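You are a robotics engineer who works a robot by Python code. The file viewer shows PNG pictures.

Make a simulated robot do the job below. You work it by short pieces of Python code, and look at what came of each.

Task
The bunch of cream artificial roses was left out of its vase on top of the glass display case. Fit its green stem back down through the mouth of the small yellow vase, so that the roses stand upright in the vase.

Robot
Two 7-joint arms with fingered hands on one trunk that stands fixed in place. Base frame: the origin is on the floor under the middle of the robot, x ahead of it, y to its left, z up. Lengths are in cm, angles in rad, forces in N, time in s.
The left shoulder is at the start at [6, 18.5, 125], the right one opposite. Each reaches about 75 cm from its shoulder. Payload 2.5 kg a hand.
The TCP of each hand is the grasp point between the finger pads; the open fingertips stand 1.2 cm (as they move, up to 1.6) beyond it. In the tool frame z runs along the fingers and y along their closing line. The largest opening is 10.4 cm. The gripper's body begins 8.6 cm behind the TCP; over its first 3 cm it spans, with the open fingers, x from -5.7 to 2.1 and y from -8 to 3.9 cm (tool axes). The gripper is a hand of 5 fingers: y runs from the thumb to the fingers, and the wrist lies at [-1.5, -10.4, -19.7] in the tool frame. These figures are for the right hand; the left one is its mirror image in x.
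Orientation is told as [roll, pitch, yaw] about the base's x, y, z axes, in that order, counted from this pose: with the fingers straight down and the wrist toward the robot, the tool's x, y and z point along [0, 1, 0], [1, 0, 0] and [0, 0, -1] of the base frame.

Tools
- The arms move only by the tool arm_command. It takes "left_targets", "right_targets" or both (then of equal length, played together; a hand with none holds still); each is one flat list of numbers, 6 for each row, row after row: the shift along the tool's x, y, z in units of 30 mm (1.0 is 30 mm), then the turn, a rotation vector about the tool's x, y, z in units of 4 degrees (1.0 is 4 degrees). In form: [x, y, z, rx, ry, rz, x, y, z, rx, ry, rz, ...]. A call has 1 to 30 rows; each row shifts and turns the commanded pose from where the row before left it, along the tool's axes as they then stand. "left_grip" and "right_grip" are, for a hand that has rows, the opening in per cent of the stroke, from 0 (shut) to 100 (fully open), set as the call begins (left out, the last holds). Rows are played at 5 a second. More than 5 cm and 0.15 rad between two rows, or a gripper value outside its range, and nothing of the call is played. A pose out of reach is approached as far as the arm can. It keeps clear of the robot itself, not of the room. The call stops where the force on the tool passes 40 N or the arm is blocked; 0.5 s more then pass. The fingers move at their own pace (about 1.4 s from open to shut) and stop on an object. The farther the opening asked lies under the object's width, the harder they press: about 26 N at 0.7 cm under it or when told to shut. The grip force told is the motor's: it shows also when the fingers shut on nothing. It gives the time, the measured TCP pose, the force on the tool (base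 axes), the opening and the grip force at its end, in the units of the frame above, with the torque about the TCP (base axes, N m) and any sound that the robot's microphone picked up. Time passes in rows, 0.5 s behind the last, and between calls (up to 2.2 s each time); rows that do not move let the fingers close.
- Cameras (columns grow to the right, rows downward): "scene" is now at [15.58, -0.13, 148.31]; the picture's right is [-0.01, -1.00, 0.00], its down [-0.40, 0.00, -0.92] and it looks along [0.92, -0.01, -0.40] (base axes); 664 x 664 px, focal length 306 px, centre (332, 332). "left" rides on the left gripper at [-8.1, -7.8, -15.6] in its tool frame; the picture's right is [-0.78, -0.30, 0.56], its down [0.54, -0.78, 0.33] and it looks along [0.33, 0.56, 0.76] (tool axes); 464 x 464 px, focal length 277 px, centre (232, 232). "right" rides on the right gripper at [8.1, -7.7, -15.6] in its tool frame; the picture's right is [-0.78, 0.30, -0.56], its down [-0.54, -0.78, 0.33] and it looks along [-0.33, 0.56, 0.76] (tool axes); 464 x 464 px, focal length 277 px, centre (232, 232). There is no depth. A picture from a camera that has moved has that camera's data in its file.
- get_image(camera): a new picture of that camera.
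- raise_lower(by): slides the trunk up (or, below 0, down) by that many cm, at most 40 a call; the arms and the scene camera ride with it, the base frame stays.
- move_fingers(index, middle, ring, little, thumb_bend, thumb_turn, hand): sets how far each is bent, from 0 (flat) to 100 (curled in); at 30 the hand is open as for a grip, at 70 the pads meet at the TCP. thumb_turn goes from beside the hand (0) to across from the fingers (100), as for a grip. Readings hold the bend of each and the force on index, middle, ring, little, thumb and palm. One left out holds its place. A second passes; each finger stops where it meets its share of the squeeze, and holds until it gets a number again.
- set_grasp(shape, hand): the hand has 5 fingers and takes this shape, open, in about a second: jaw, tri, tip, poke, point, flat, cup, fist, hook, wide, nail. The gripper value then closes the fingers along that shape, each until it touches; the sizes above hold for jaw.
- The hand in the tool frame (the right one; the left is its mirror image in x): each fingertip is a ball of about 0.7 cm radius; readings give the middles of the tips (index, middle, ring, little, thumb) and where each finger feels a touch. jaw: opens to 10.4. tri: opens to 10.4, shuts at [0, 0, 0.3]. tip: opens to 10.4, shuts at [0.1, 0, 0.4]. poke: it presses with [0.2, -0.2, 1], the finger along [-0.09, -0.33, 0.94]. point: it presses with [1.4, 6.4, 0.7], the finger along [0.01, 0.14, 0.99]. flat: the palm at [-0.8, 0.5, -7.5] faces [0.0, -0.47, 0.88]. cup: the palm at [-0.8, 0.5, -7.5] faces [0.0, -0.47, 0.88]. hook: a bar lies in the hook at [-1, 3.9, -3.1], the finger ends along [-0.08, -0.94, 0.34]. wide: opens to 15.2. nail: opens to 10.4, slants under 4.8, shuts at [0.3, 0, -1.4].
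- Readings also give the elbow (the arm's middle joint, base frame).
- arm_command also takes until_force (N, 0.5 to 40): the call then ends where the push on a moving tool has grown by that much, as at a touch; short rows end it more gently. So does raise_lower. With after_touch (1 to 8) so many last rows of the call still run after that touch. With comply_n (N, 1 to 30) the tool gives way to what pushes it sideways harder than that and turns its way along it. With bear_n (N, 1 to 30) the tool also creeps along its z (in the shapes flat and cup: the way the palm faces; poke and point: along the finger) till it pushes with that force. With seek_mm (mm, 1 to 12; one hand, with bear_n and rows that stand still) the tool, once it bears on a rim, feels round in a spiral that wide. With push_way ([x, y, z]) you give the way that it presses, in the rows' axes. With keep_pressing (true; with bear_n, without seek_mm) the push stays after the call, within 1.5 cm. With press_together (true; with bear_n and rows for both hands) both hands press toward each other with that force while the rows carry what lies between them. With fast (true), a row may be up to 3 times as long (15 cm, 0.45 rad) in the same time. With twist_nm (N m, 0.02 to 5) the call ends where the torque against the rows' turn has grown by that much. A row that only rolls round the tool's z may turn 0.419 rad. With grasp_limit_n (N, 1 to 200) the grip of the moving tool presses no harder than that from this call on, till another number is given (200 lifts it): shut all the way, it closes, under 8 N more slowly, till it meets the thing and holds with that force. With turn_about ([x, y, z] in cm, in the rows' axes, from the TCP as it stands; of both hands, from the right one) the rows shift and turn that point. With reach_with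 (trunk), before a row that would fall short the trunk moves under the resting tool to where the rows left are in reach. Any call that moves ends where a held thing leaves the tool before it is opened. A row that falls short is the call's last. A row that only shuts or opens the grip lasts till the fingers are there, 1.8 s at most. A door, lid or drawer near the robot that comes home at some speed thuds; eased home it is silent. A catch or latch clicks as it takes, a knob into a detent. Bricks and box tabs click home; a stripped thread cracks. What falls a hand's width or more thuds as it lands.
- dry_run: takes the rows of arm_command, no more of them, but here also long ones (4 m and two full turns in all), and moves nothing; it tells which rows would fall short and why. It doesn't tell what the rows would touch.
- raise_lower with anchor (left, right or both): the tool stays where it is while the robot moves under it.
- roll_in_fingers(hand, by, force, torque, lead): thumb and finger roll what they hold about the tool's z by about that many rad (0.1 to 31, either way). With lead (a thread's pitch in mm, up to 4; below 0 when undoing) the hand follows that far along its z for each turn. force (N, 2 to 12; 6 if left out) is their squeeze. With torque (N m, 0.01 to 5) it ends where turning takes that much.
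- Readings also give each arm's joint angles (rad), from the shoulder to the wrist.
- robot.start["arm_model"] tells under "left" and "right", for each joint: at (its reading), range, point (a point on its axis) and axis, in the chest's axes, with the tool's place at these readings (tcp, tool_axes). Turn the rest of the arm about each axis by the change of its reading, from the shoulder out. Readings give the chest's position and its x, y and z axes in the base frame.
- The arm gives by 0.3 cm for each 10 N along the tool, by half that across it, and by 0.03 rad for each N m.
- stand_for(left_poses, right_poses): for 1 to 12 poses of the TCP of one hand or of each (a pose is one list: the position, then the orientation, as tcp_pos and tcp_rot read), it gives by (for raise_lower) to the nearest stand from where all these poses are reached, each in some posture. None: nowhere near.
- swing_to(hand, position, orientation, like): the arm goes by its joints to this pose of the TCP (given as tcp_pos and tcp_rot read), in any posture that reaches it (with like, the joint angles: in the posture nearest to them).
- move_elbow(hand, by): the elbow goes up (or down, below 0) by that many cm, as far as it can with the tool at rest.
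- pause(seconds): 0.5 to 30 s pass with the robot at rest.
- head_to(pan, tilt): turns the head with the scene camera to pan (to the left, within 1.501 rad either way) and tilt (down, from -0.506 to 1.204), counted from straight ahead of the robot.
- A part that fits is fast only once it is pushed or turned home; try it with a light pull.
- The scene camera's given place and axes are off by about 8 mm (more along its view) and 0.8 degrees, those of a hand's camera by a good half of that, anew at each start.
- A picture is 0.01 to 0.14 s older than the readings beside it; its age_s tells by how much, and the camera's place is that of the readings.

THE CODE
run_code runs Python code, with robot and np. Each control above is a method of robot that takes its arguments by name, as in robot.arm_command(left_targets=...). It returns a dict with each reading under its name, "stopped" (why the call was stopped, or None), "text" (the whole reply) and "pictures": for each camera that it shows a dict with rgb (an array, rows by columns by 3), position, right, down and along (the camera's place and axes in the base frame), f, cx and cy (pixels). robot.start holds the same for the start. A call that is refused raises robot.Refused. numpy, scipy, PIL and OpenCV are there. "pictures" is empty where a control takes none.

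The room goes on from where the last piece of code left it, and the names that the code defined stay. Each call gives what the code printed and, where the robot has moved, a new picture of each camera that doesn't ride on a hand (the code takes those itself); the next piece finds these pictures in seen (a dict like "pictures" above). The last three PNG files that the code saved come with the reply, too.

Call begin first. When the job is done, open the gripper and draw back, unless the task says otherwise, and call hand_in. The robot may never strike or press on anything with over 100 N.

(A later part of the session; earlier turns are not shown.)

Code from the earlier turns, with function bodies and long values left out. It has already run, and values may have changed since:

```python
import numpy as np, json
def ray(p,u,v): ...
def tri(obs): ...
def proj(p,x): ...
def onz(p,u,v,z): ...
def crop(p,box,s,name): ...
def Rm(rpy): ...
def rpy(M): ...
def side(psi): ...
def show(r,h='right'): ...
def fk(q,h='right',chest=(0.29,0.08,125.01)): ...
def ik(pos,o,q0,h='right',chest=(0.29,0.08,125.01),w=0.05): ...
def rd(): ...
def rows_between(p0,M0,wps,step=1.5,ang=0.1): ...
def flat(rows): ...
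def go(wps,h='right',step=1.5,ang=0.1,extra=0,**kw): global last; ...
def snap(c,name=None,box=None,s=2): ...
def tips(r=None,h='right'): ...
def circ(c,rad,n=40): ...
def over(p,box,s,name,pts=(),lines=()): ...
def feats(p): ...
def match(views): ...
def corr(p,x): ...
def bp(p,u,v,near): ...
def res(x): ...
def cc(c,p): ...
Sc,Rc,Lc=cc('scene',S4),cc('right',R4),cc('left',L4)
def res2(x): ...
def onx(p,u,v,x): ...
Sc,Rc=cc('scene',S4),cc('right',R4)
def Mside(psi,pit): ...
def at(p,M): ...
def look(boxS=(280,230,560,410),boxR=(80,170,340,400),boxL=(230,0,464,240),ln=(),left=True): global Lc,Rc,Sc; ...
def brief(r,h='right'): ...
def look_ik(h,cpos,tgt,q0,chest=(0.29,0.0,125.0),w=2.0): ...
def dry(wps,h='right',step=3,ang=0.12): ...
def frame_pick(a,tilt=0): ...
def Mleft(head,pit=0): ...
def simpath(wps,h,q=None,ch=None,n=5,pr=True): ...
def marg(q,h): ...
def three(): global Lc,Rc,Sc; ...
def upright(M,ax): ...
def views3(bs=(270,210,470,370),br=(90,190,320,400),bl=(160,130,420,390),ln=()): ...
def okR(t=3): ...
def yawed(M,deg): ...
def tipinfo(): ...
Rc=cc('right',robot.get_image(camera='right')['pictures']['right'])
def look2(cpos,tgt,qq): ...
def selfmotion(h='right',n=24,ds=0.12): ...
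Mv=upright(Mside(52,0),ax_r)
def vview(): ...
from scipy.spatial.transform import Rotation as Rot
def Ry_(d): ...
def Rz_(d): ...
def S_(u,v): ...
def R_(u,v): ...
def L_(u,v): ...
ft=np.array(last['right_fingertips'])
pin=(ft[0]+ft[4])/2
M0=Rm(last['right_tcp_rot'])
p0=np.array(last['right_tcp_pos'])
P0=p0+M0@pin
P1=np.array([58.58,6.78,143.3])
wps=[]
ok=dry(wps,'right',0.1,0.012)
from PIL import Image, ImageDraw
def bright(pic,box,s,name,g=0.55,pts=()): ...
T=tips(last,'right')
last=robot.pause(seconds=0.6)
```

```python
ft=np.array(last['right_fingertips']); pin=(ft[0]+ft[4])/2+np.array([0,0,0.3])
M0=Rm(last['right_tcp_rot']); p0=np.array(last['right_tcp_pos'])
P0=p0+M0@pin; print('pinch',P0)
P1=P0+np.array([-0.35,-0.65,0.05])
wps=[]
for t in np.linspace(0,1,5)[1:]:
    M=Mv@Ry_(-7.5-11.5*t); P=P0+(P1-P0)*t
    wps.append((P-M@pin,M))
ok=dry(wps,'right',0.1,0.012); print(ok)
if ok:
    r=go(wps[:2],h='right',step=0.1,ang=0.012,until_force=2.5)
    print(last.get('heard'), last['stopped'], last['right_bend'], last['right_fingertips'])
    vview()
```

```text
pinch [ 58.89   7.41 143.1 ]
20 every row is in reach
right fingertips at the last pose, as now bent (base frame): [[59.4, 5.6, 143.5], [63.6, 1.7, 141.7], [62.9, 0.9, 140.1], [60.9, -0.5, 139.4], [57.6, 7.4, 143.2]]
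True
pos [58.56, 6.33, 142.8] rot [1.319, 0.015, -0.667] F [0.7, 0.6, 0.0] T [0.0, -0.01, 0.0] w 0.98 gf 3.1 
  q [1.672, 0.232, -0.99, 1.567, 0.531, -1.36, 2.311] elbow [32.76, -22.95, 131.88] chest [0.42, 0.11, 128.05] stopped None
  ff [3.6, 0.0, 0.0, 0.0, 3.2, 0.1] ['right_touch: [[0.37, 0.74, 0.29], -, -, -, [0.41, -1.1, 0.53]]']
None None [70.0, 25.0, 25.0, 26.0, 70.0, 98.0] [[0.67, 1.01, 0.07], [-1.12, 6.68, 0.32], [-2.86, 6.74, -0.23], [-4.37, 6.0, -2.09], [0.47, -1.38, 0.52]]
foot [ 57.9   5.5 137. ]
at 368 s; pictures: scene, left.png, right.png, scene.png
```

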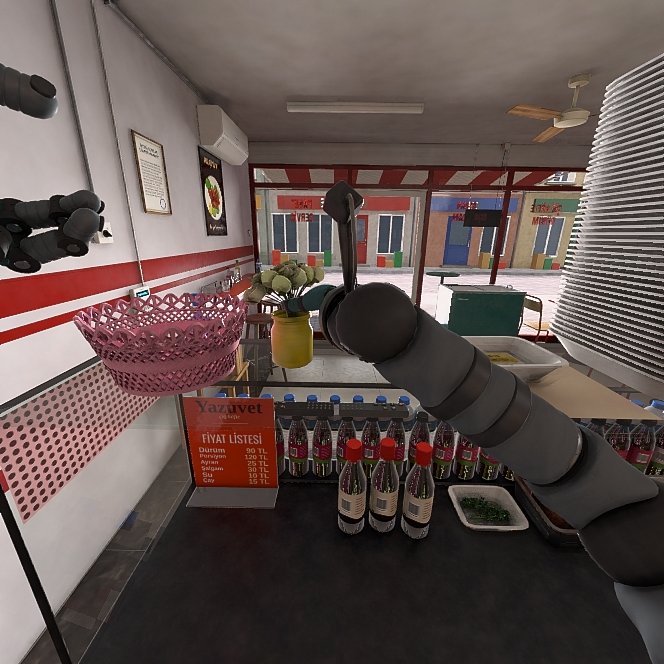

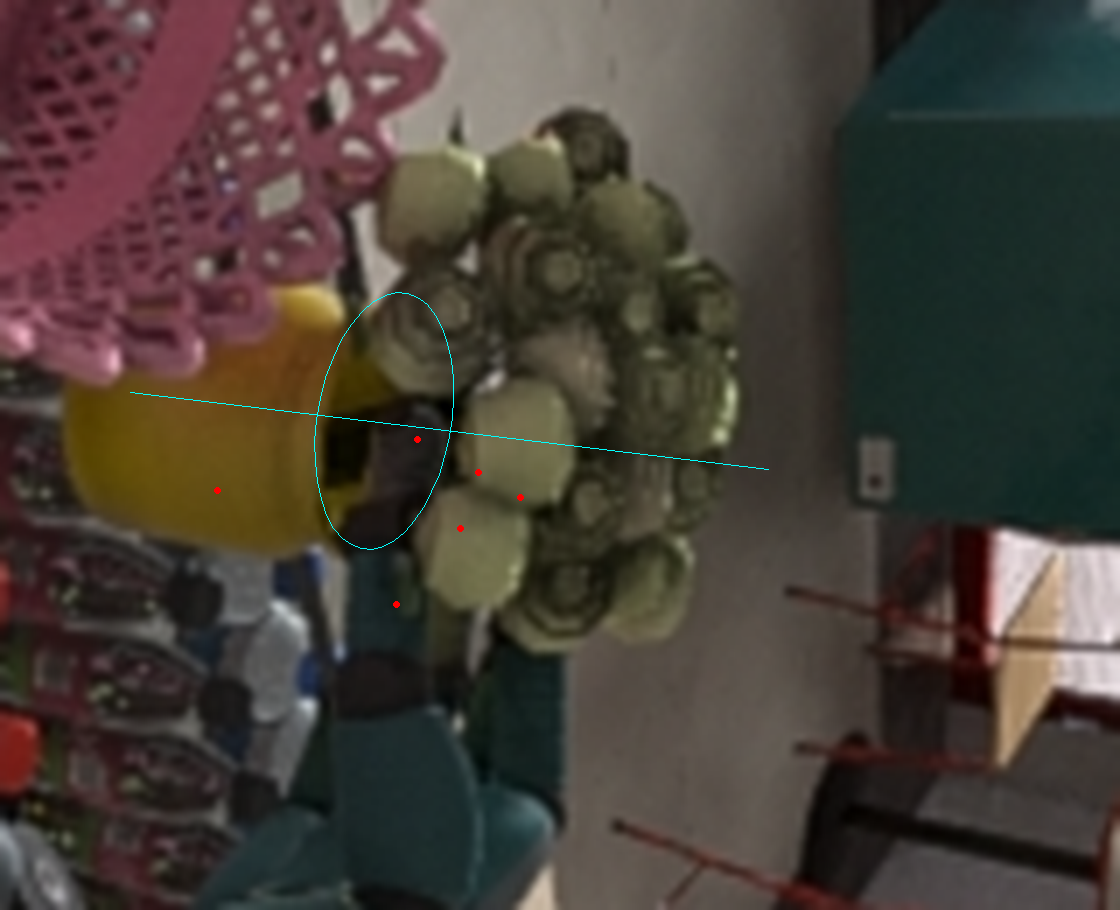

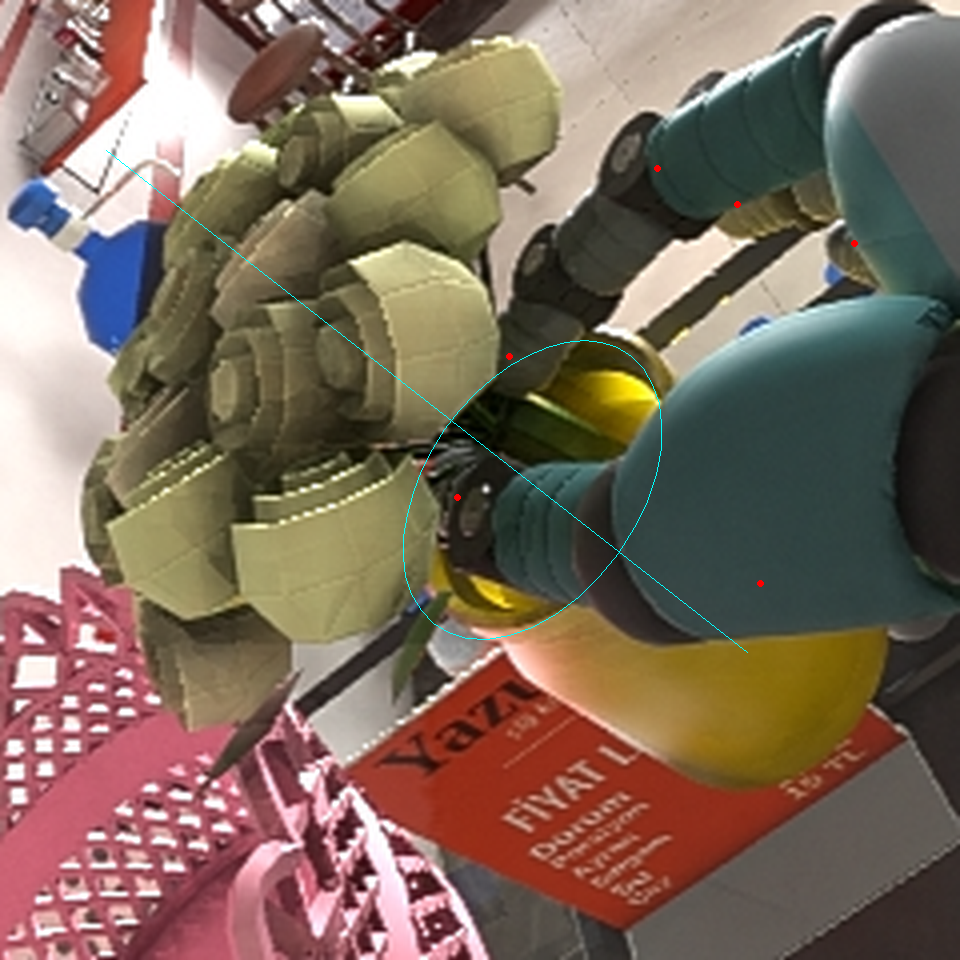

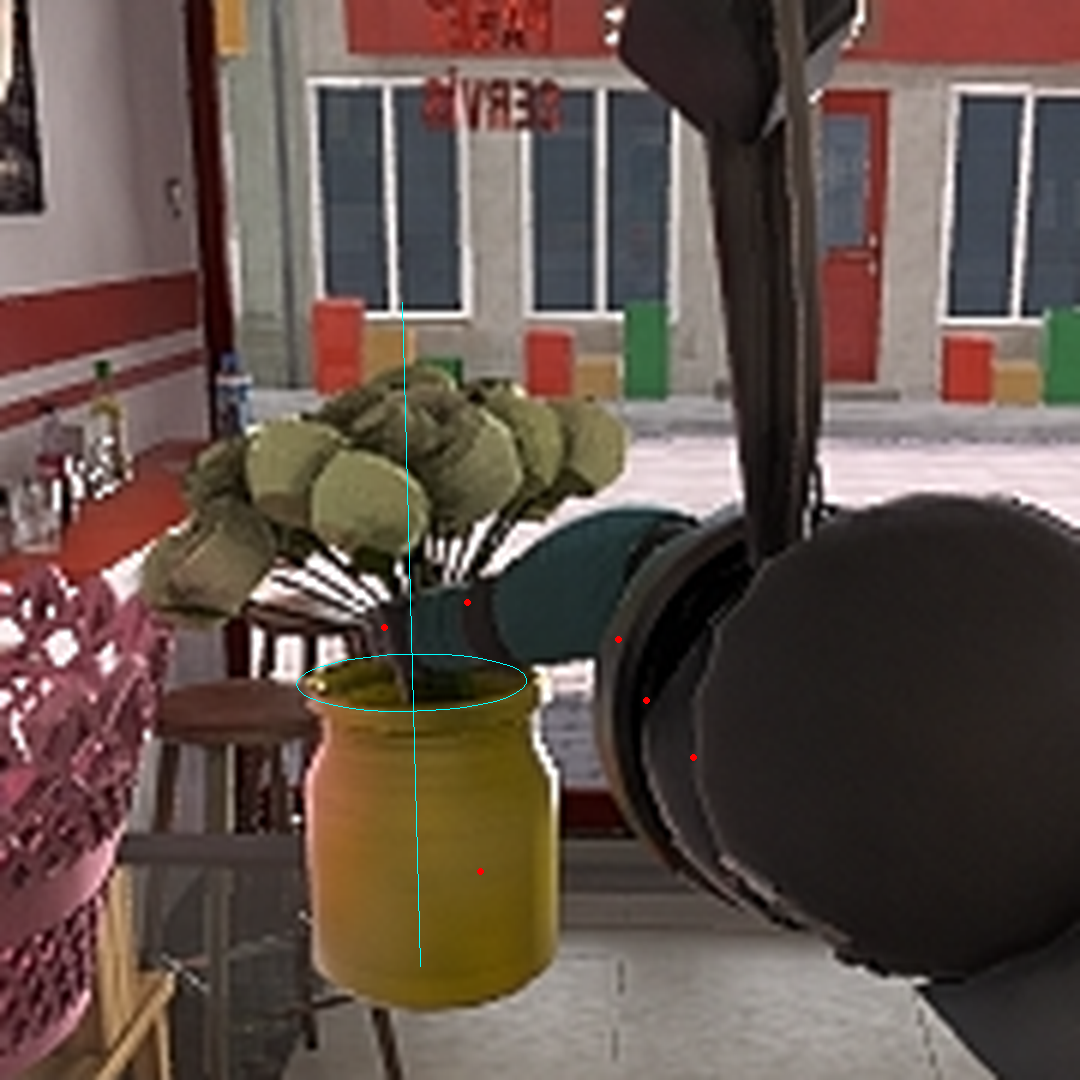

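```python
VM=np.array([58.87,6.92,141.55])
ft=np.array(last['right_fingertips']); pin=(ft[0]+ft[4])/2+np.array([0,0,0.3])
M0=Rm(last['right_tcp_rot']); p0=np.array(last['right_tcp_pos'])
P0=p0+M0@pin; print('pinch',P0)
P1=np.array([VM[0],VM[1],144.4])
M1=Mv@Ry_(2)@Rz_(3)
from scipy.spatial.transform import Slerp
sl=Slerp([0,1],Rot.from_matrix([M0,M1]))
wps=[]
for t in np.linspace(0,1,5)[1:]:
    M=sl(t).as_matrix(); P=P0+(P1-P0)*t
    wps.append((P-M@pin,M))
ok=dry(wps,'right',0.15,0.016); print(ok)
if ok:
    r=go(wps,h='right',step=0.15,ang=0.016,until_force=3)
    print(last.get('heard'), last['stopped'], last['right_bend'], last['right_fingertips'])
    vview()
```

```text
pinch [ 58.86   7.01 143.21]
20 every row is in reach
right fingertips at the last pose, as now bent (base frame): [[59.5, 5.8, 144.4], [64.0, 2.5, 142.3], [63.7, 2.2, 140.4], [61.9, 1.2, 139.0], [57.8, 7.5, 144.4]]
True
pos [58.49, 6.29, 143.76] rot [1.58, 0.06, -0.657] F [0.8, 0.1, 0.2] T [-0.02, 0.04, -0.01] w 0.91 gf 2.6 
  q [1.538, 0.253, -0.969, 1.67, 0.298, -1.237, 2.55] elbow [32.68, -23.51, 128.46] chest [0.32, 0.2, 128.25] stopped None
  ff [3.0, 0.1, 0.0, 0.0, 2.9, 0.1] ['right_touch: [[0.48, 0.72, 0.24], -, -, -, [0.38, -1.0, 0.58]]']
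None None [71.0, 25.0, 25.0, 26.0, 70.0, 99.0] [[0.67, 1.01, 0.07], [-1.12, 6.68, 0.32], [-2.86, 6.74, -0.23], [-4.37, 6.0, -2.09], [0.47, -1.38, 0.52]]
foot [ 58.56   6.83 137.89]
at 372 s; pictures: scene, left.png, right.png, scene.png
```

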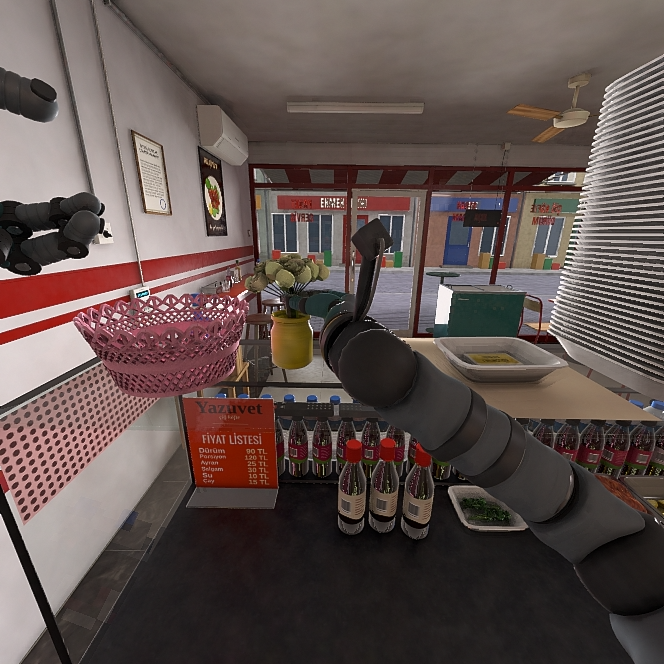

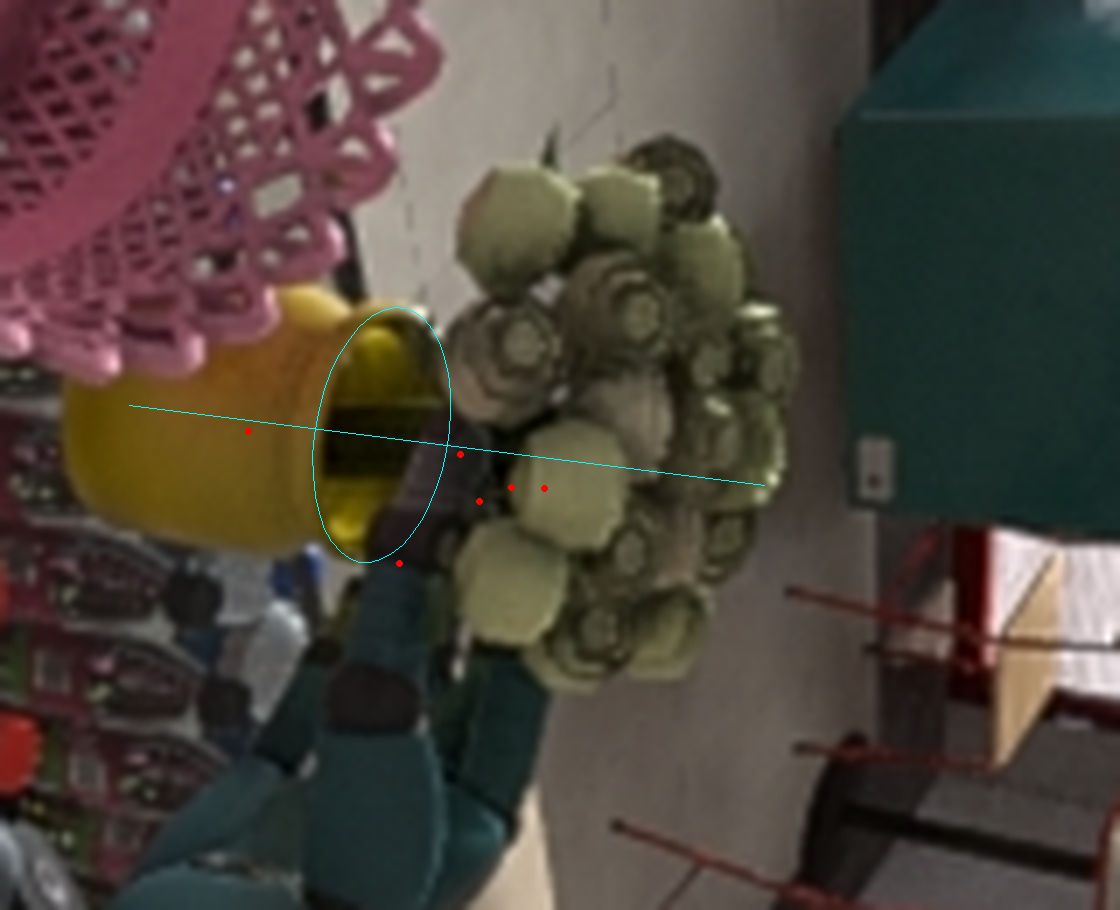

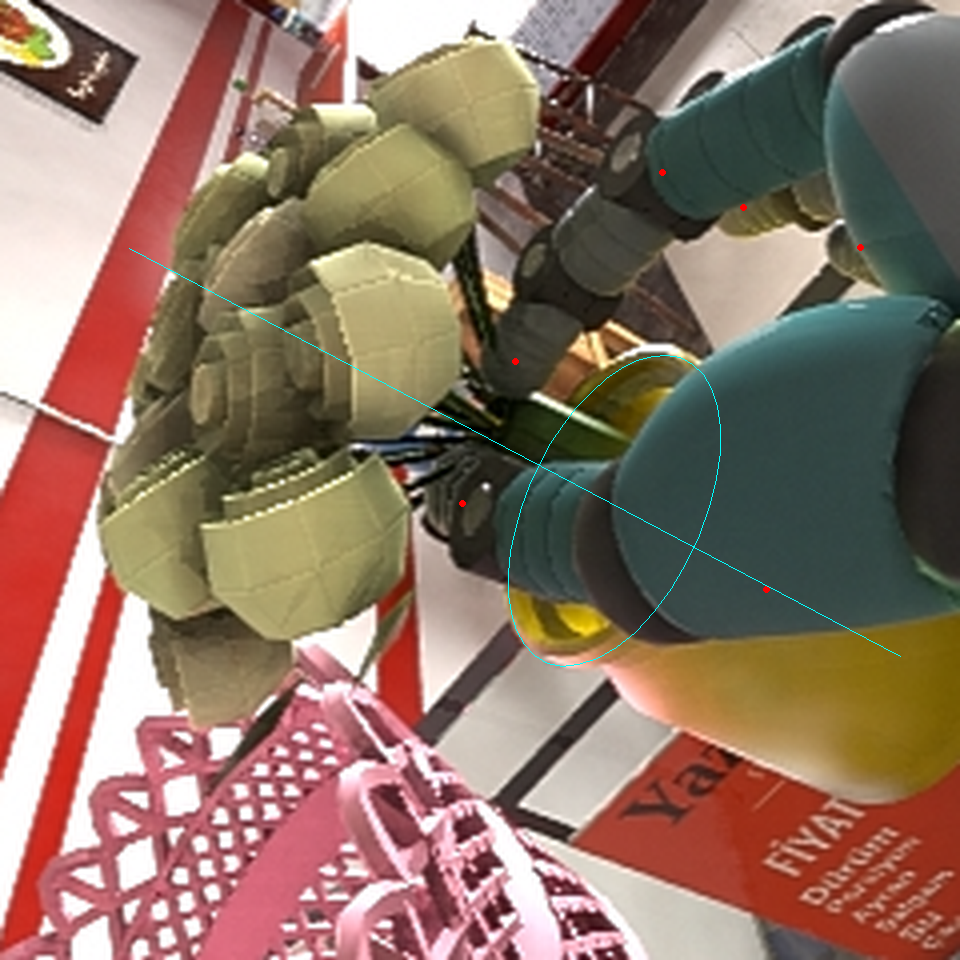

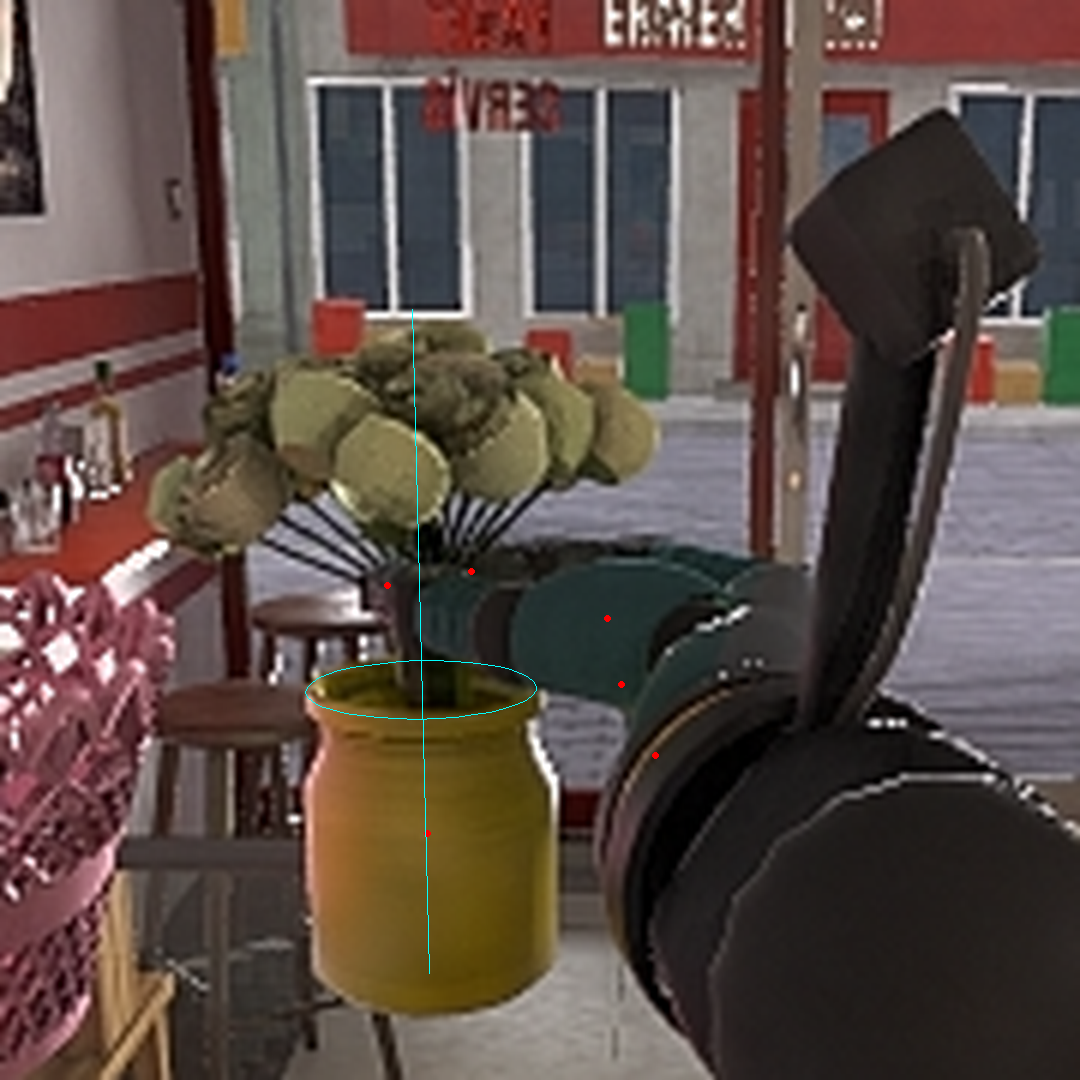

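```python
obs={'A':[S_(228,495),R_(225,660),L_(503,360)],'B':[S_(320,420),R_(160,540),L_(568,483)],'C':[S_(392,472),R_(305,545),L_(512,583)],
'D':[S_(497,440),R_(375,340),L_(580,640)],'E':[S_(550,425),R_(395,195)],'F':[S_(615,430),R_(465,105)],'G':[S_(195,500),L_(518,230)],'H':[S_(250,415),L_(620,210)]}
ros={}
for k,o in obs.items():
    ros[k],e=tri(o); print(k,ros[k],e)
print(last['chest position'], robot.start['arm_model']['left'].keys() if isinstance(robot.start['arm_model']['left'],dict) else type(robot.start['arm_model']['left']))
print(robot.start['arm_model']['left'])
Image.fromarray(Lc['rgb']).resize((928,928),Image.BICUBIC).save('left.png')
print(Mleft(-70,55).round(3), rpy(Mleft(-70,55)))
```

```text
A [ 56.33  10.75 146.56] [0.08, 0.12, 0.07]
B [ 55.6    8.65 148.38] [0.09, 0.15, 0.18]
C [ 54.5    6.93 147.39] [0.08, 0.02, 0.06]
D [ 55.76   4.77 147.91] [0.09, 0.08, 0.03]
E [ 57.73   3.71 148.13] [0.03, 0.03]
F [ 58.16   2.23 147.98] [0.02, 0.02]
G [ 58.52  12.17 146.04] [0.12, 0.12]
H [ 60.55  11.43 147.46] [0.51, 0.51]
[0.32, 0.2, 128.25] dict_keys(['at', 'range', 'point', 'axis', 'slides', 'tcp', 'tool_axes'])
{'at': [2.85902, 0.21328, -1.88548, 0.55519, 2.04919, -2.01219, 0.35064], 'range': [[-1.15192, 2.96706], [-0.40143, 2.56563], [-2.56563, 2.56563], [0.03491, 2.51327], [-2.86234, 2.86234], [-2.00713, 2.00713], [-3.00197, 3.00197]], 'point': [[5.69, 12.48, 0.01], [5.69, 18.5, 0.01], [7.88, 20.22, 7.62], [13.69, 22.36, 25.59], [16.77, 21.63, 33.37], [23.98, 16.26, 48.2], [27.31, 16.26, 43.83]], 'axis': [[0.0, -1.0, 0.0], [-0.961, 0.0, 0.2764], [-0.2701, -0.2117, -0.9392], [0.8958, 0.3024, -0.3258], [-0.4157, 0.31, -0.8551], [-0.2724, -0.9394, -0.2081], [-0.607, 0.0, 0.7947]], 'slides': [False, False, False, False, False, False, False], 'tcp': [34.55, 14.76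, 28.54], 'tool_axes': [[-0.0006, 1.0, -0.0004], [1.0, 0.0006, 0.0065], [0.0065, -0.0004, -1.0]]}
[[-0.28  0.94  0.2 ]
 [ 0.77  0.34 -0.54]
 [-0.57  0.   -0.82]] [-0.61  0.    0.35]
at 372 s; pictures: left.png
```

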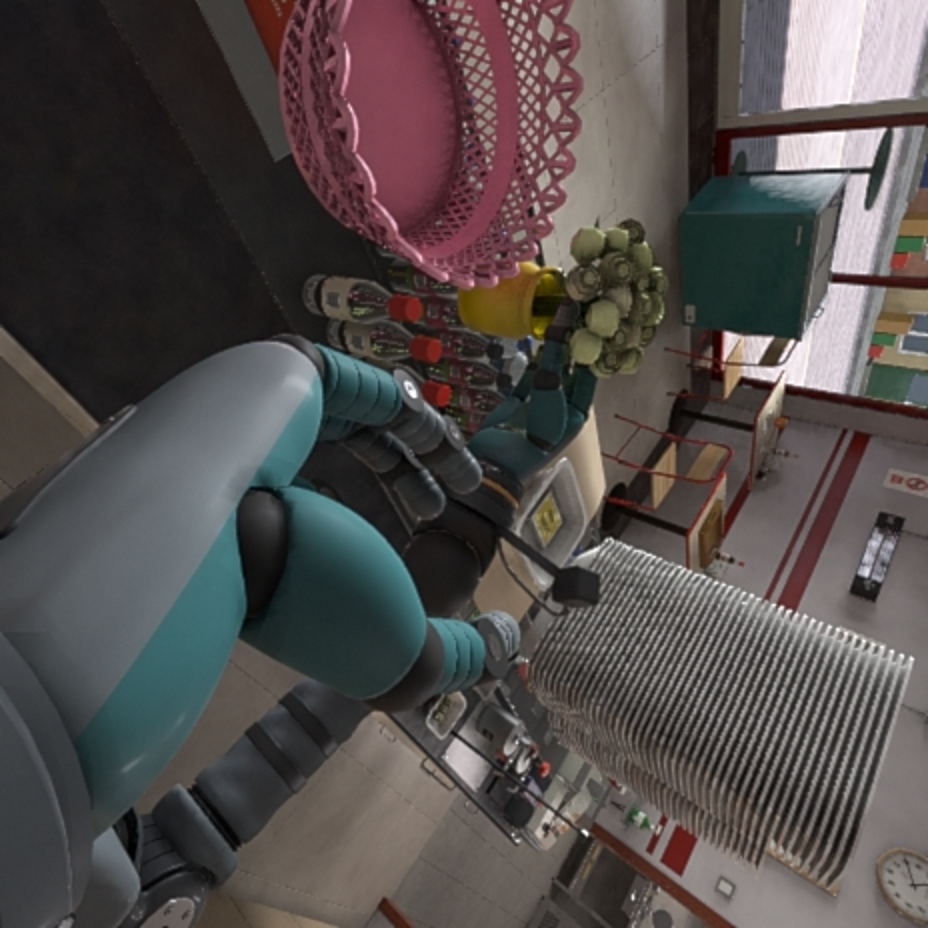

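```python
rim=[(575,10),(578,45),(580,78),(577,115),(573,152),(567,192),(553,228),(535,255),(512,275),(490,283),(465,282),(440,275),(400,245),(365,195),(340,120),(335,50)]
for u,v in rim: print((u,v), onz(Lc,u/2,v/2,143.7).round(1))
last=robot.set_grasp(shape='wide',hand='left')
brief(last,'left'); print(last['left_fingertips'], last['left_bend']); brief(last,'right')
Dc=np.array([59.3,7.2,147.1])
for hd,pt in [(-70,45),(-60,42),(-50,40),(-60,35)]:
    M=Mleft(hd,pt); p=Dc+0.4*M[:,2]
    print(hd,pt,p.round(1), robot.stand_for(left_poses=[list(p+[0,0,2.5])+list(rpy(M)), list(p)+list(rpy(M))])['text'][:200].replace('\n',' | '))
```

```text
(575, 10) [ 63.8  24.3 143.7]
(578, 45) [ 63.7  22.5 143.7]
(580, 78) [ 63.5  20.8 143.7]
(577, 115) [ 62.7  19.  143.7]
(573, 152) [ 61.6  17.1 143.7]
(567, 192) [ 60.3  15.1 143.7]
(553, 228) [ 58.   13.6 143.7]
(535, 255) [ 55.5  13.  143.7]
(512, 275) [ 52.8  13.  143.7]
(490, 283) [ 50.6  13.7 143.7]
(465, 282) [ 48.6  14.9 143.7]
(440, 275) [ 46.9  16.3 143.7]
(400, 245) [ 44.9  19.  143.7]
(365, 195) [ 43.9  22.  143.7]
(340, 120) [ 44.1  25.1 143.7]
(335, 50) [ 45.2  27.4 143.7]
pos [32.89, 15.22, 156.26] rot [-1.64, 0.884, 0.401] F [-0.6, -0.4, -0.4] T [0.01, 0.02, 0.01] w 15.13 gf 0.0 
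  q [0.515, 2.407, 0.307, 1.7, -0.206, 1.073, -1.063] elbow [-2.28, 36.42, 146.91] chest [0.32, 0.21, 128.24] stopped None
  ff [0.0, 0.0, 0.1, 0.0, 0.1, 0.0] ['right_touch: [[0.51, 0.68, 0.26], -, -, -, [0.43, -1.01, 0.59]]']
[[-0.57, 8.19, -1.36], [1.16, 8.22, -1.2], [2.68, 7.59, -1.17], [4.57, 6.93, -2.94], [0.02, -8.23, -1.37]] [15.0, 17.0, 19.0, 13.0, 2.0, 100.0]
pos [58.6, 6.25, 143.62] rot [1.586, 0.062, -0.654] F [-0.8, 0.9, 0.3] T [-0.03, 0.02, -0.02] w 0.91 gf 3.7 
  q [1.536, 0.25, -0.965, 1.667, 0.295, -1.236, 2.553] elbow [32.64, -23.45, 128.53] chest [0.32, 0.21, 128.24] stopped None
  ff [3.1, 0.0, 0.0, 0.0, 3.0, 0.0] ['right_touch: [[0.51, 0.68, 0.26], -, -, -, [0.43, -1.01, 0.59]]']
-70 45 [ 59.4   6.9 146.8] by: None
-60 42 [ 59.4   6.9 146.8] by: 0.0
-50 40 [ 59.5   7.  146.8] by: 0.0
-60 35 [ 59.5   6.9 146.9] by: 0.0
at 373 s; pictures: scene
```

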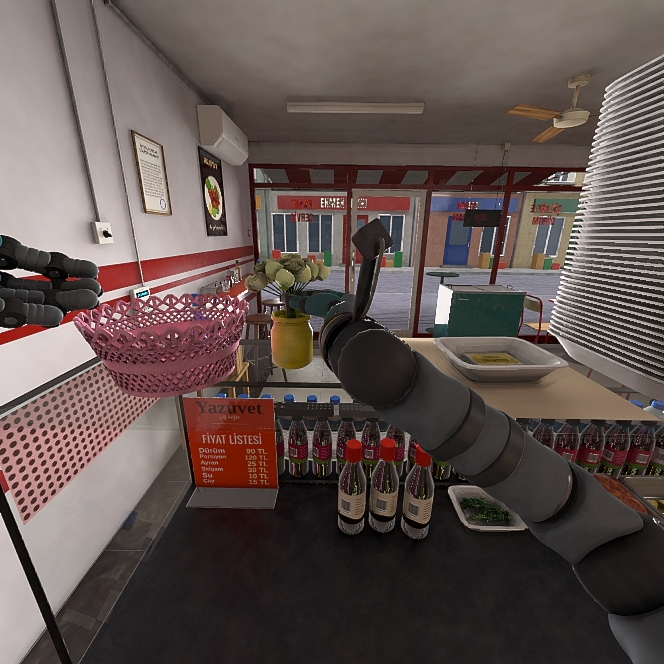

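```python
def align(a,b):
    a=np.array(a,float);b=np.array(b,float);a/=np.linalg.norm(a);b/=np.linalg.norm(b)
    v=np.cross(a,b); s=np.linalg.norm(v)
    return Rot.from_rotvec(v/s*np.arctan2(s,a@b)).as_matrix() if s>1e-9 else np.eye(3)
Mf=Mleft(-60,52); Rt=align([0,0,1],[0.073,0.17,1]); Mg=Rt@Mf
Pg=np.array([59.35,7.15,147.05])+0.4*Mg[:,2]
print(Mg.round(2),Pg.round(2))
last=robot.move_fingers(little=0,ring=8,hand='left'); print(last['left_fingertips'],last['left_bend'])
W=[(np.array([45,17,157.]),Mg),(np.array([56,12,153.]),Mg)]
print(dry(W+[(Pg+[0,0,3.3],Mg),(Pg,Mg),(np.array([58.87,6.92,144.7])+0.4*Mf[:,2],Mf)],'left',2.5,0.12))
brief(last,'right')
```

```text
[[-0.44  0.86  0.25]
 [ 0.57  0.49 -0.66]
 [-0.69 -0.15 -0.71]] [ 59.45   6.89 146.77]
[[-0.66, 8.27, -1.39], [1.08, 8.3, -1.3], [2.99, 7.54, -0.97], [5.16, 7.21, -3.16], [-0.09, -8.36, -1.53]] [14.0, 16.0, 20.0, 5.0, 0.0, 100.0]
23 left hand would fall short: row 10, 11, 12, 13, 14, 15, 16, 17, 18, 19 (row 10: joint 2 at its end (1 is at the shoulder); short by 1.0 cm and 0.087 rad; another posture of the arm reaches the last pose; with reach_with the robot looks for a place from which the rows are in reach)
left fingertips at the last pose, as now bent (base frame): [[66.1, 11.2, 145.8], [65.5, 12.3, 144.7], [64.2, 13.0, 143.3], [62.3, 15.6, 143.7], [51.5, 3.3, 145.6]]
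False
pos [58.59, 6.23, 143.63] rot [1.586, 0.062, -0.654] F [-0.3, 0.7, -0.6] T [0.01, 0.0, -0.01] w 0.91 gf 2.7 
  q [1.536, 0.25, -0.965, 1.667, 0.295, -1.236, 2.553] elbow [32.64, -23.45, 128.53] chest [0.31, 0.2, 128.24] stopped None
  ff [3.0, 0.1, 0.0, 0.0, 3.0, 0.1] ['right_touch: [[0.43, 0.67, 0.31], -, -, -, [0.43, -0.99, 0.64]]']
at 375 s; pictures: scene
```

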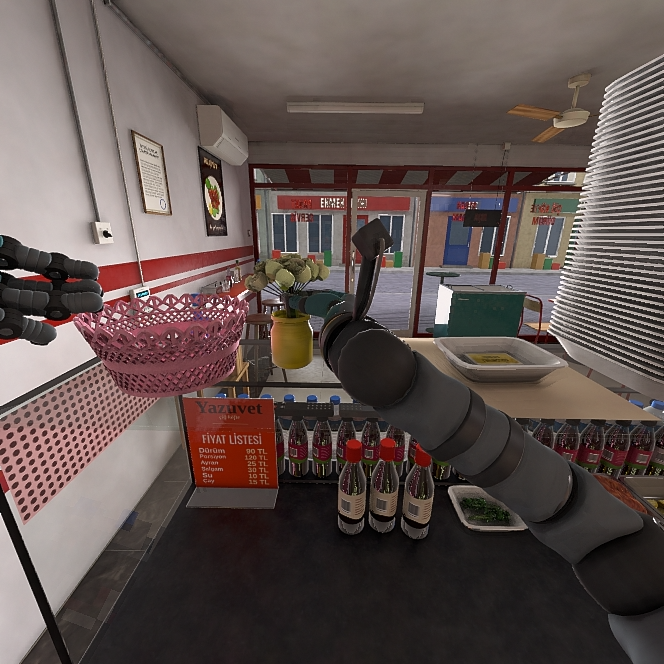

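```python
ch=last['chest position']; qL=np.array(last['left_joint angles'])
o=fk(qL,'left',ch); print(type(o),[np.round(a,2) if not isinstance(a,list) else np.round(np.array(a),1) for a in o])
try:
    t=ik(np.array([56,12,153.]),Mg,qL,'left',ch); print(t)
except Exception as e:
    print('ERR',e); t=ik(np.array([56,12,153.]),rpy(Mg),qL,'left',ch); print(t)
print(marg(qL,'left'))
```

```text
<class 'tuple'> [array([ 32.29,  14.91, 156.54]), array([[-0.68,  0.59,  0.44],
       [-0.36,  0.25, -0.9 ],
       [-0.64, -0.77,  0.05]]), array([[  6.  ,  12.68, 128.25],
       [  6.  ,  18.7 , 128.25],
       [  3.  ,  24.1 , 133.5 ],
       [ -2.55,  36.24, 147.03],
       [  3.18,  34.93, 153.04],
       [ 16.49,  29.48, 162.73],
       [ 20.36,  26.36, 160.39]])]
ERR Non-positive determinant (left-handed or null coordinate frame) in rotation matrix 1: [[-0.66 -1.   -0.83]
 [ 0.49  0.03 -0.56]
 [-0.56 -0.05  0.02]].
(array([-0.75,  2.57,  1.57,  1.02, -1.37,  1.33, -1.74]), np.float64(3.665801172490622))
0.15363000000000016
at 375 s; pictures: none, as the robot has not moved
```

```python
rng=np.random.default_rng(1)
RG=np.array(robot.start['arm_model']['left']['range'])
Ppre=np.array([52,15,154.]); Pfin=np.array([58.87,6.92,144.7])+0.4*Mf[:,2]
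sols=[]
for i in range(60):
    q0=RG[:,0]+(RG[:,1]-RG[:,0])*rng.uniform(0.1,0.9,7)
    try: q,e=ik(Ppre,rpy(Mg),q0,'left',ch)
    except Exception as ex: continue
    p,M,pts=fk(q,'left',ch)
    if np.linalg.norm(p-Ppre)<0.3 and np.linalg.norm(M-Mg)<0.03: sols.append((q,pts[3]))
sols.sort(key=lambda s:-marg(s[0],'left'))
for q,el in sols[:25]: print(q,el.round(1),round(marg(q,'left'),2))
```

```text
[ 2.49  0.4  -1.62  0.62 -1.28  1.58 -1.97] [ 21.5  27.4 148.7] 0.43
[ 2.45  0.4  -1.47  0.62 -1.41  1.62 -1.96] [ 22.2  27.4 148.1] 0.39
[ 2.58  0.38 -1.92  0.62 -1.02  1.5  -2.01] [ 20.2  27.1 149.7] 0.39
[ 2.41  0.39 -1.34  0.62 -1.53  1.66 -1.96] [ 22.8  27.3 147.7] 0.35
[ 2.4   0.39 -1.33  0.62 -1.54  1.66 -1.96] [ 22.9  27.2 147.6] 0.35
[ 2.62  0.36 -2.08  0.62 -0.87  1.46 -2.04] [ 19.6  26.7 150.3] 0.34
[ 2.35  0.37 -1.12  0.62 -1.72  1.72 -1.96] [ 23.8  26.9 147. ] 0.29
[ 2.31  0.35 -0.99  0.62  1.3  -1.76  1.17] [ 24.3  26.5 146.6] 0.25
[ 2.31  0.35 -0.98  0.62  1.29 -1.76  1.17] [ 24.3  26.5 146.6] 0.25
[ 2.68  0.32 -2.33  0.62 -0.63  1.41 -2.09] [ 18.7  25.9 151.1] 0.23
[ 2.3   0.34 -0.93  0.62 -1.9   1.78 -1.98] [ 24.6  26.3 146.4] 0.23
[ 2.28  0.33 -0.85  0.62  1.17 -1.8   1.16] [ 24.9  26.  146.2] 0.21
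[ 2.45 -0.2   1.46  0.62 -1.28 -1.76  0.56] [ 23.   15.3 149. ] 0.2
[ 2.39 -0.19  1.26  0.62 -1.09 -1.82  0.58] [ 23.9  15.5 148.3] 0.19
[ 2.37 -0.18  1.19  0.62 -1.02 -1.84  0.59] [ 24.3  15.7 148. ] 0.17
[ 2.34 -0.17  1.11  0.62 -0.94 -1.86  0.61] [ 24.6  15.9 147.7] 0.15
[ 2.23  0.28 -0.6   0.62  0.93 -1.86  1.12] [ 25.7  25.  145.7] 0.14
[ 2.71 -0.09  2.45  0.62  0.92  1.47 -2.53] [ 18.7  17.4 152.1] 0.12
[ 2.71  0.3  -2.46  0.62 -0.51  1.39 -2.13] [ 18.3  25.4 151.4] 0.11
[ 2.19  0.19 -0.3   0.62 -2.53  1.93 -2.1 ] [ 26.6  23.4 145.3] 0.08
[ 2.18  0.18 -0.25  0.62  0.56 -1.94  1.03] [ 26.6  23.1 145.2] 0.07
[ 2.18  0.16 -0.2   0.62  0.5  -1.95  1.01] [ 26.7  22.7 145.2] 0.06
[ 2.18  0.16 -0.2   0.62  0.5  -1.95  1.01] [ 26.7  22.7 145.2] 0.06
[ 2.18  0.14 -0.12  0.62  0.41 -1.96  0.99] [ 26.8  22.2 145.2] 0.05
[ 2.17  0.12 -0.05  0.62  0.33 -1.97  0.97] [ 26.9  21.8 145.2] 0.04
at 375 s; pictures: none, as the robot has not moved
```

```python
qg=np.array([2.49,0.4,-1.62,0.62,-1.28,1.58,-1.97])
Pmid=np.array([36,20,160.])
q=qg.copy()
for t in np.linspace(0,1,8):
    q,e=ik(Ppre+(Pmid-Ppre)*t,rpy(Mg),q,'left',ch)
qmid=q; print(qmid,e,marg(qmid,'left'))
for t in np.linspace(0,1,9):
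    p,M,pts=fk(qL+(qmid-qL)*t,'left',ch); print(round(t,2),p.round(1),M[:,2].round(2),'elbow',pts[3].round(1),'wrist',pts[5].round(1))
q=qg.copy()
for P,M in [(np.array([56,12,153.]),Mg),(Pg+[0,0,3.3],Mg),(Pg,Mg),(Pfin,Mf),(Pfin+[0,0,5],Mf),(Pfin+[-2,3,6],Mf)]:
    q,e=ik(P,rpy(M),q,'left',ch); p,MM,pts=fk(q,'left',ch); print(P.round(1),q,round(float(e),2),pts[3].round(1),round(marg(q,'left'),2))
```

```text
[ 2.82  0.6  -1.57  0.82 -1.23  1.91 -1.87] 1.5880672051019456e-05 0.0989770823225653
0.0 [ 32.3  14.9 156.5] [ 0.44 -0.9   0.05] elbow [ -2.5  36.2 147. ] wrist [ 16.5  29.5 162.7]
0.12 [ 29.2  26.6 159.1] [ 0.46 -0.86  0.23] elbow [ -4.   40.7 140.6] wrist [ 11.9  40.7 160.6]
0.25 [ 28.5  34.9 157.3] [ 0.42 -0.83  0.35] elbow [ -2.   43.8 134.6] wrist [ 11.3  49.2 155.7]
0.38 [ 30.9  38.3 154.2] [ 0.33 -0.86  0.39] elbow [  2.8  45.5 130.7] wrist [ 15.1  53.9 151.5]
0.5 [ 35.   36.7 152.4] [ 0.22 -0.92  0.32] elbow [  8.7  45.6 130.1] wrist [ 21.3  54.3 150.6]
0.62 [ 38.5  31.8 152.5] [ 0.1  -0.98  0.14] elbow [ 14.   44.2 132.9] wrist [ 26.9  50.9 153.9]
0.75 [ 40.   26.1 154. ] [ 0.04 -0.99 -0.14] elbow [ 17.   41.3 138.2] wrist [ 29.4  44.7 160.3]
0.88 [ 39.2  21.7 156.4] [ 0.08 -0.89 -0.45] elbow [ 16.8  37.3 144.7] wrist [ 27.5  37.  167.9]
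1.0 [ 36.  20. 160.] [ 0.25 -0.66 -0.71] elbow [ 13.3  32.4 150.4] wrist [ 21.3  28.8 174.4]
[ 56.  12. 153.] [ 2.41  0.11 -1.63  0.15 -1.28  1.56 -2.16] 0.1 [ 24.1  19.8 148.3] 0.12
[ 59.5   6.9 150.1] [ 2.33  0.02 -1.64  0.15 -1.28  1.44 -2.09] 0.35 [ 25.8  17.1 146.7] 0.12
[ 59.5   6.9 146.8] [ 2.3   0.26 -1.67  0.66 -1.31  1.33 -1.84] 0.0 [ 25.9  23.6 146. ] 0.62
[ 59.    6.7 144.4] [ 2.34  0.33 -1.75  0.94 -1.43  1.26 -1.75] 0.0 [ 25.1  25.6 146.2] 0.63
[ 59.    6.7 149.4] [ 2.36  0.12 -1.7   0.48 -1.37  1.39 -1.99] 0.0 [ 25.1  20.  147.4] 0.44
[ 57.    9.7 150.4] [ 2.41  0.26 -1.7   0.65 -1.37  1.41 -1.96] 0.0 [ 23.8  23.8 148. ] 0.55
at 375 s; pictures: none, as the robot has not moved
```

```python
for uv in [(55,575),(100,505),(150,430)]: print('wall foot',onz(seen['scene'],uv[0],uv[1],0).round(0))
Mf=Mleft(-65,53); Mg=Rt@Mf
Pg=np.array([59.35,7.15,147.05])+0.4*Mg[:,2]; Pfin=np.array([58.87,6.92,144.7])+0.4*Mf[:,2]
Pmid=np.array([33,21,158.]); Pa=np.array([50,19,152.]); Pb=Pg+np.array([-3.0,6.5,2.0])
q=qg.copy()
for t in np.linspace(0,1,8): q,e=ik(Ppre+(Pmid-Ppre)*t,rpy(Mg),q,'left',ch)
qmid=q.copy(); print(qmid,e,marg(qmid,'left'))
for t in np.linspace(0,1,9):
    p,M,pts=fk(qL+(qmid-qL)*t,'left',ch); T=p+np.array(last['left_fingertips'])@M.T
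    print(round(t,2),p.round(1),'elbow',pts[3].round(1),'wrist',pts[5].round(1),'tips xmax',T[:,0].max().round(1),'zmin',T[:,2].min().round(1))
for P,M in [(Pa,Mg),(Pb,Mg),(Pg+[0,0,0.8],Mg),(Pg,Mg),(Pfin,Mf),(Pfin+[0,0,3],Mf),(Pfin+[-2,3,6],Mf)]:
    q,e=ik(P,rpy(M),q,'left',ch); p,MM,pts=fk(q,'left',ch); print(P.round(1),q,round(float(e),2),pts[3].round(1),round(marg(q,'left'),2))
    print('     tips',(P+np.array(last['left_fingertips'])@M.T).round(1).tolist())
```

```text
wall foot [120. 131.   0.]
wall foot [159. 138.   0.]
wall foot [233. 150.   0.]
[ 2.83  0.76 -1.52  1.03 -1.17  1.92 -1.85] 8.18285809205316e-06 0.0821311673235241
0.0 [ 32.3  14.9 156.5] elbow [ -2.5  36.2 147. ] wrist [ 16.5  29.5 162.7] tips xmax 37.0 zmin 147.6
0.12 [ 29.   25.6 158.7] elbow [ -4.3  40.3 140.8] wrist [ 11.8  39.7 160.7] tips xmax 34.5 zmin 149.5
0.25 [ 27.6  33.1 157. ] elbow [ -2.8  43.4 135. ] wrist [ 10.6  47.6 156.4] tips xmax 33.7 zmin 147.9
0.38 [ 29.   36.3 154.3] elbow [  1.2  45.2 131. ] wrist [ 13.3  52.1 152.5] tips xmax 35.6 zmin 145.3
0.5 [ 31.9  35.3 152.5] elbow [  6.6  45.7 130. ] wrist [ 18.3  53.  151.5] tips xmax 39.0 zmin 143.7
0.62 [ 34.7  31.4 152.3] elbow [ 11.6  44.9 132. ] wrist [ 23.1  50.5 154.2] tips xmax 42.1 zmin 144.0
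0.75 [ 35.9  26.6 153.4] elbow [ 14.8  42.9 136.6] wrist [ 25.5  45.3 159.7] tips xmax 43.6 zmin 146.2
0.88 [ 35.4  22.7 155.2] elbow [ 15.1  39.8 142.6] wrist [ 24.2  38.4 166.4] tips xmax 43.2 zmin 150.1
1.0 [ 33.  21. 158.] elbow [ 12.3  35.8 148.3] wrist [ 19.1  30.9 172.4] tips xmax 40.4 zmin 155.6
[ 50.  19. 152.] [ 2.48  0.61 -1.59  0.83 -1.25  1.58 -2.04] 0.0 [ 20.3  32.5 146.6] 0.43
     tips [[57.4, 22.9, 152.3], [56.8, 24.0, 151.1], [55.5, 24.6, 149.6], [53.9, 27.3, 149.7], [42.2, 16.5, 154.3]]
[ 56.4  13.4 148.8] [ 2.34  0.43 -1.61  0.69 -1.27  1.43 -2.03] 0.0 [ 24.2  28.1 146. ] 0.58
     tips [[63.9, 17.3, 149.1], [63.2, 18.3, 147.8], [61.9, 19.0, 146.4], [60.3, 21.6, 146.5], [48.6, 10.9, 151.1]]
[ 59.4   6.9 147.6] [ 2.28  0.19 -1.61  0.47 -1.28  1.37 -2.03] 0.0 [ 26.3  21.9 145.8] 0.44
     tips [[66.9, 10.8, 147.9], [66.2, 11.8, 146.6], [64.9, 12.5, 145.2], [63.3, 15.1, 145.3], [51.6, 4.4, 149.9]]
[ 59.4   6.9 146.8] [ 2.28  0.24 -1.62  0.58 -1.29  1.35 -1.98] 0.0 [ 26.3  23.3 145.5] 0.54
     tips [[66.9, 10.8, 147.1], [66.2, 11.8, 145.8], [64.9, 12.5, 144.4], [63.3, 15.1, 144.5], [51.6, 4.4, 149.1]]
[ 59.    6.7 144.4] [ 2.3   0.33 -1.69  0.88 -1.4   1.27 -1.88] 0.0 [ 25.6  25.6 145.6] 0.66
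     tips [[66.3, 10.5, 145.9], [65.8, 11.7, 144.8], [64.5, 12.6, 143.4], [63.0, 15.2, 143.8], [51.0, 3.9, 145.7]]
[ 59.    6.7 147.4] [ 2.33  0.22 -1.66  0.63 -1.37  1.35 -2.01] 0.0 [ 25.6  22.5 146.5] 0.59
     tips [[66.3, 10.5, 148.9], [65.8, 11.7, 147.8], [64.5, 12.6, 146.4], [63.0, 15.2, 146.8], [51.0, 3.9, 148.7]]
[ 57.    9.7 150.4] [ 2.39  0.24 -1.64  0.55 -1.35  1.43 -2.1 ] 0.0 [ 24.4  23.1 147.7] 0.52
     tips [[64.3, 13.5, 151.9], [63.8, 14.7, 150.8], [62.5, 15.6, 149.4], [61.0, 18.2, 149.8], [49.0, 6.9, 151.7]]
at 375 s; pictures: none, as the robot has not moved
```

```python
Mmid=Mleft(-65,35); Pmid=np.array([31,21,158.])
q=qmid.copy()
for _ in range(2): q,e=ik(Pmid,rpy(Mmid),q,'left',ch)
print(q,e,marg(q,'left')); qmid2=q
zmin=[];
for t in np.linspace(0,1,9):
    p,M,pts=fk(qL+(qmid2-qL)*t,'left',ch); T=p+np.array(last['left_fingertips'])@M.T; zmin.append((T[:,0].max().round(1),T[:,2].min().round(1)))
print(zmin)
try:
    last=robot.swing_to(hand='left',position=list(map(float,Pmid)),orientation=list(map(float,rpy(Mmid))),like=list(map(float,qmid2)))
    brief(last,'left'); brief(last,'right'); print(last.get('heard'))
except robot.Refused as e: print('refused',e)
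three()
Image.fromarray(Lc['rgb']).resize((928,928),Image.BICUBIC).save('left.png')
```

```text
[ 2.86  0.99 -1.46  1.39 -1.18  1.73 -1.65] 6.044686274853079e-09 0.10788184626779396
[(np.float64(37.0), np.float64(147.6)), (np.float64(34.3), np.float64(149.1)), (np.float64(33.0), np.float64(147.9)), (np.float64(33.9), np.float64(145.9)), (np.float64(36.2), np.float64(144.8)), (np.float64(38.6), np.float64(145.2)), (np.float64(40.0), np.float64(147.3)), (np.float64(40.0), np.float64(150.8)), (np.float64(38.2), np.float64(155.6))]
refused it found no way there; nothing moved
at 375 s; pictures: scene, left.png
```

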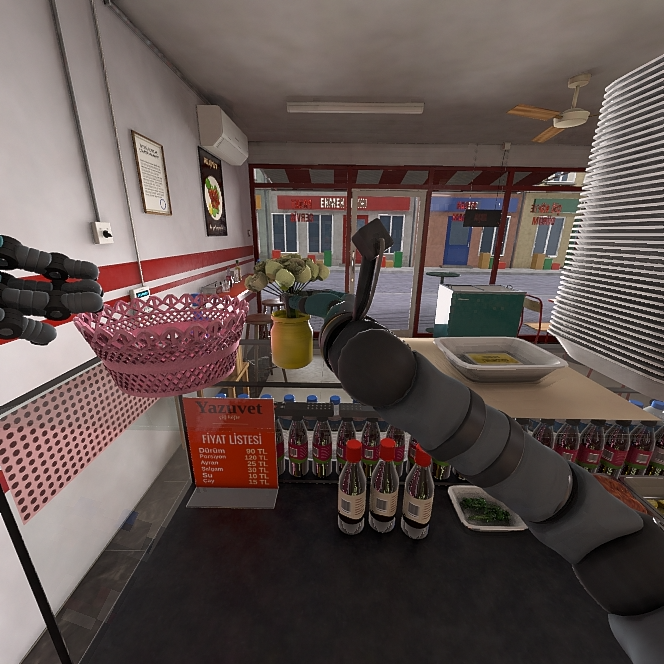

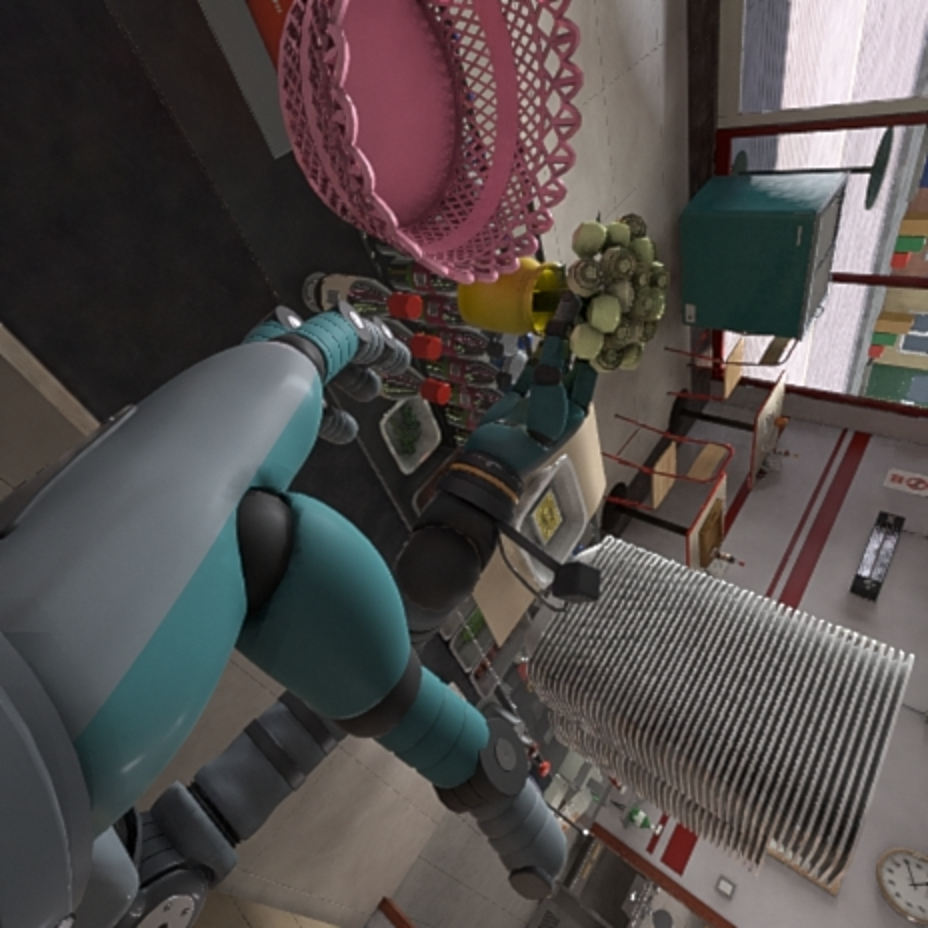

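```python
def sw(q,dz=0):
    global last
    p,M,pts=fk(q,'left',last['chest position'])
    try:
        last=robot.swing_to(hand='left',position=list(map(float,p+[0,0,dz])),orientation=list(map(float,rpy(M))),like=list(map(float,q)))
        brief(last,'left'); print(last.get('heard')); return True
    except robot.Refused as e:
        print('refused',e); return False
qh=qL+(qmid2-qL)*0.5; print(qh)
if sw(qh,2):
    brief(last,'right')
```

```text
[ 1.69  1.7  -0.57  1.55 -0.69  1.4  -1.35]
refused it found no way there; nothing moved
at 375 s; pictures: scene
```

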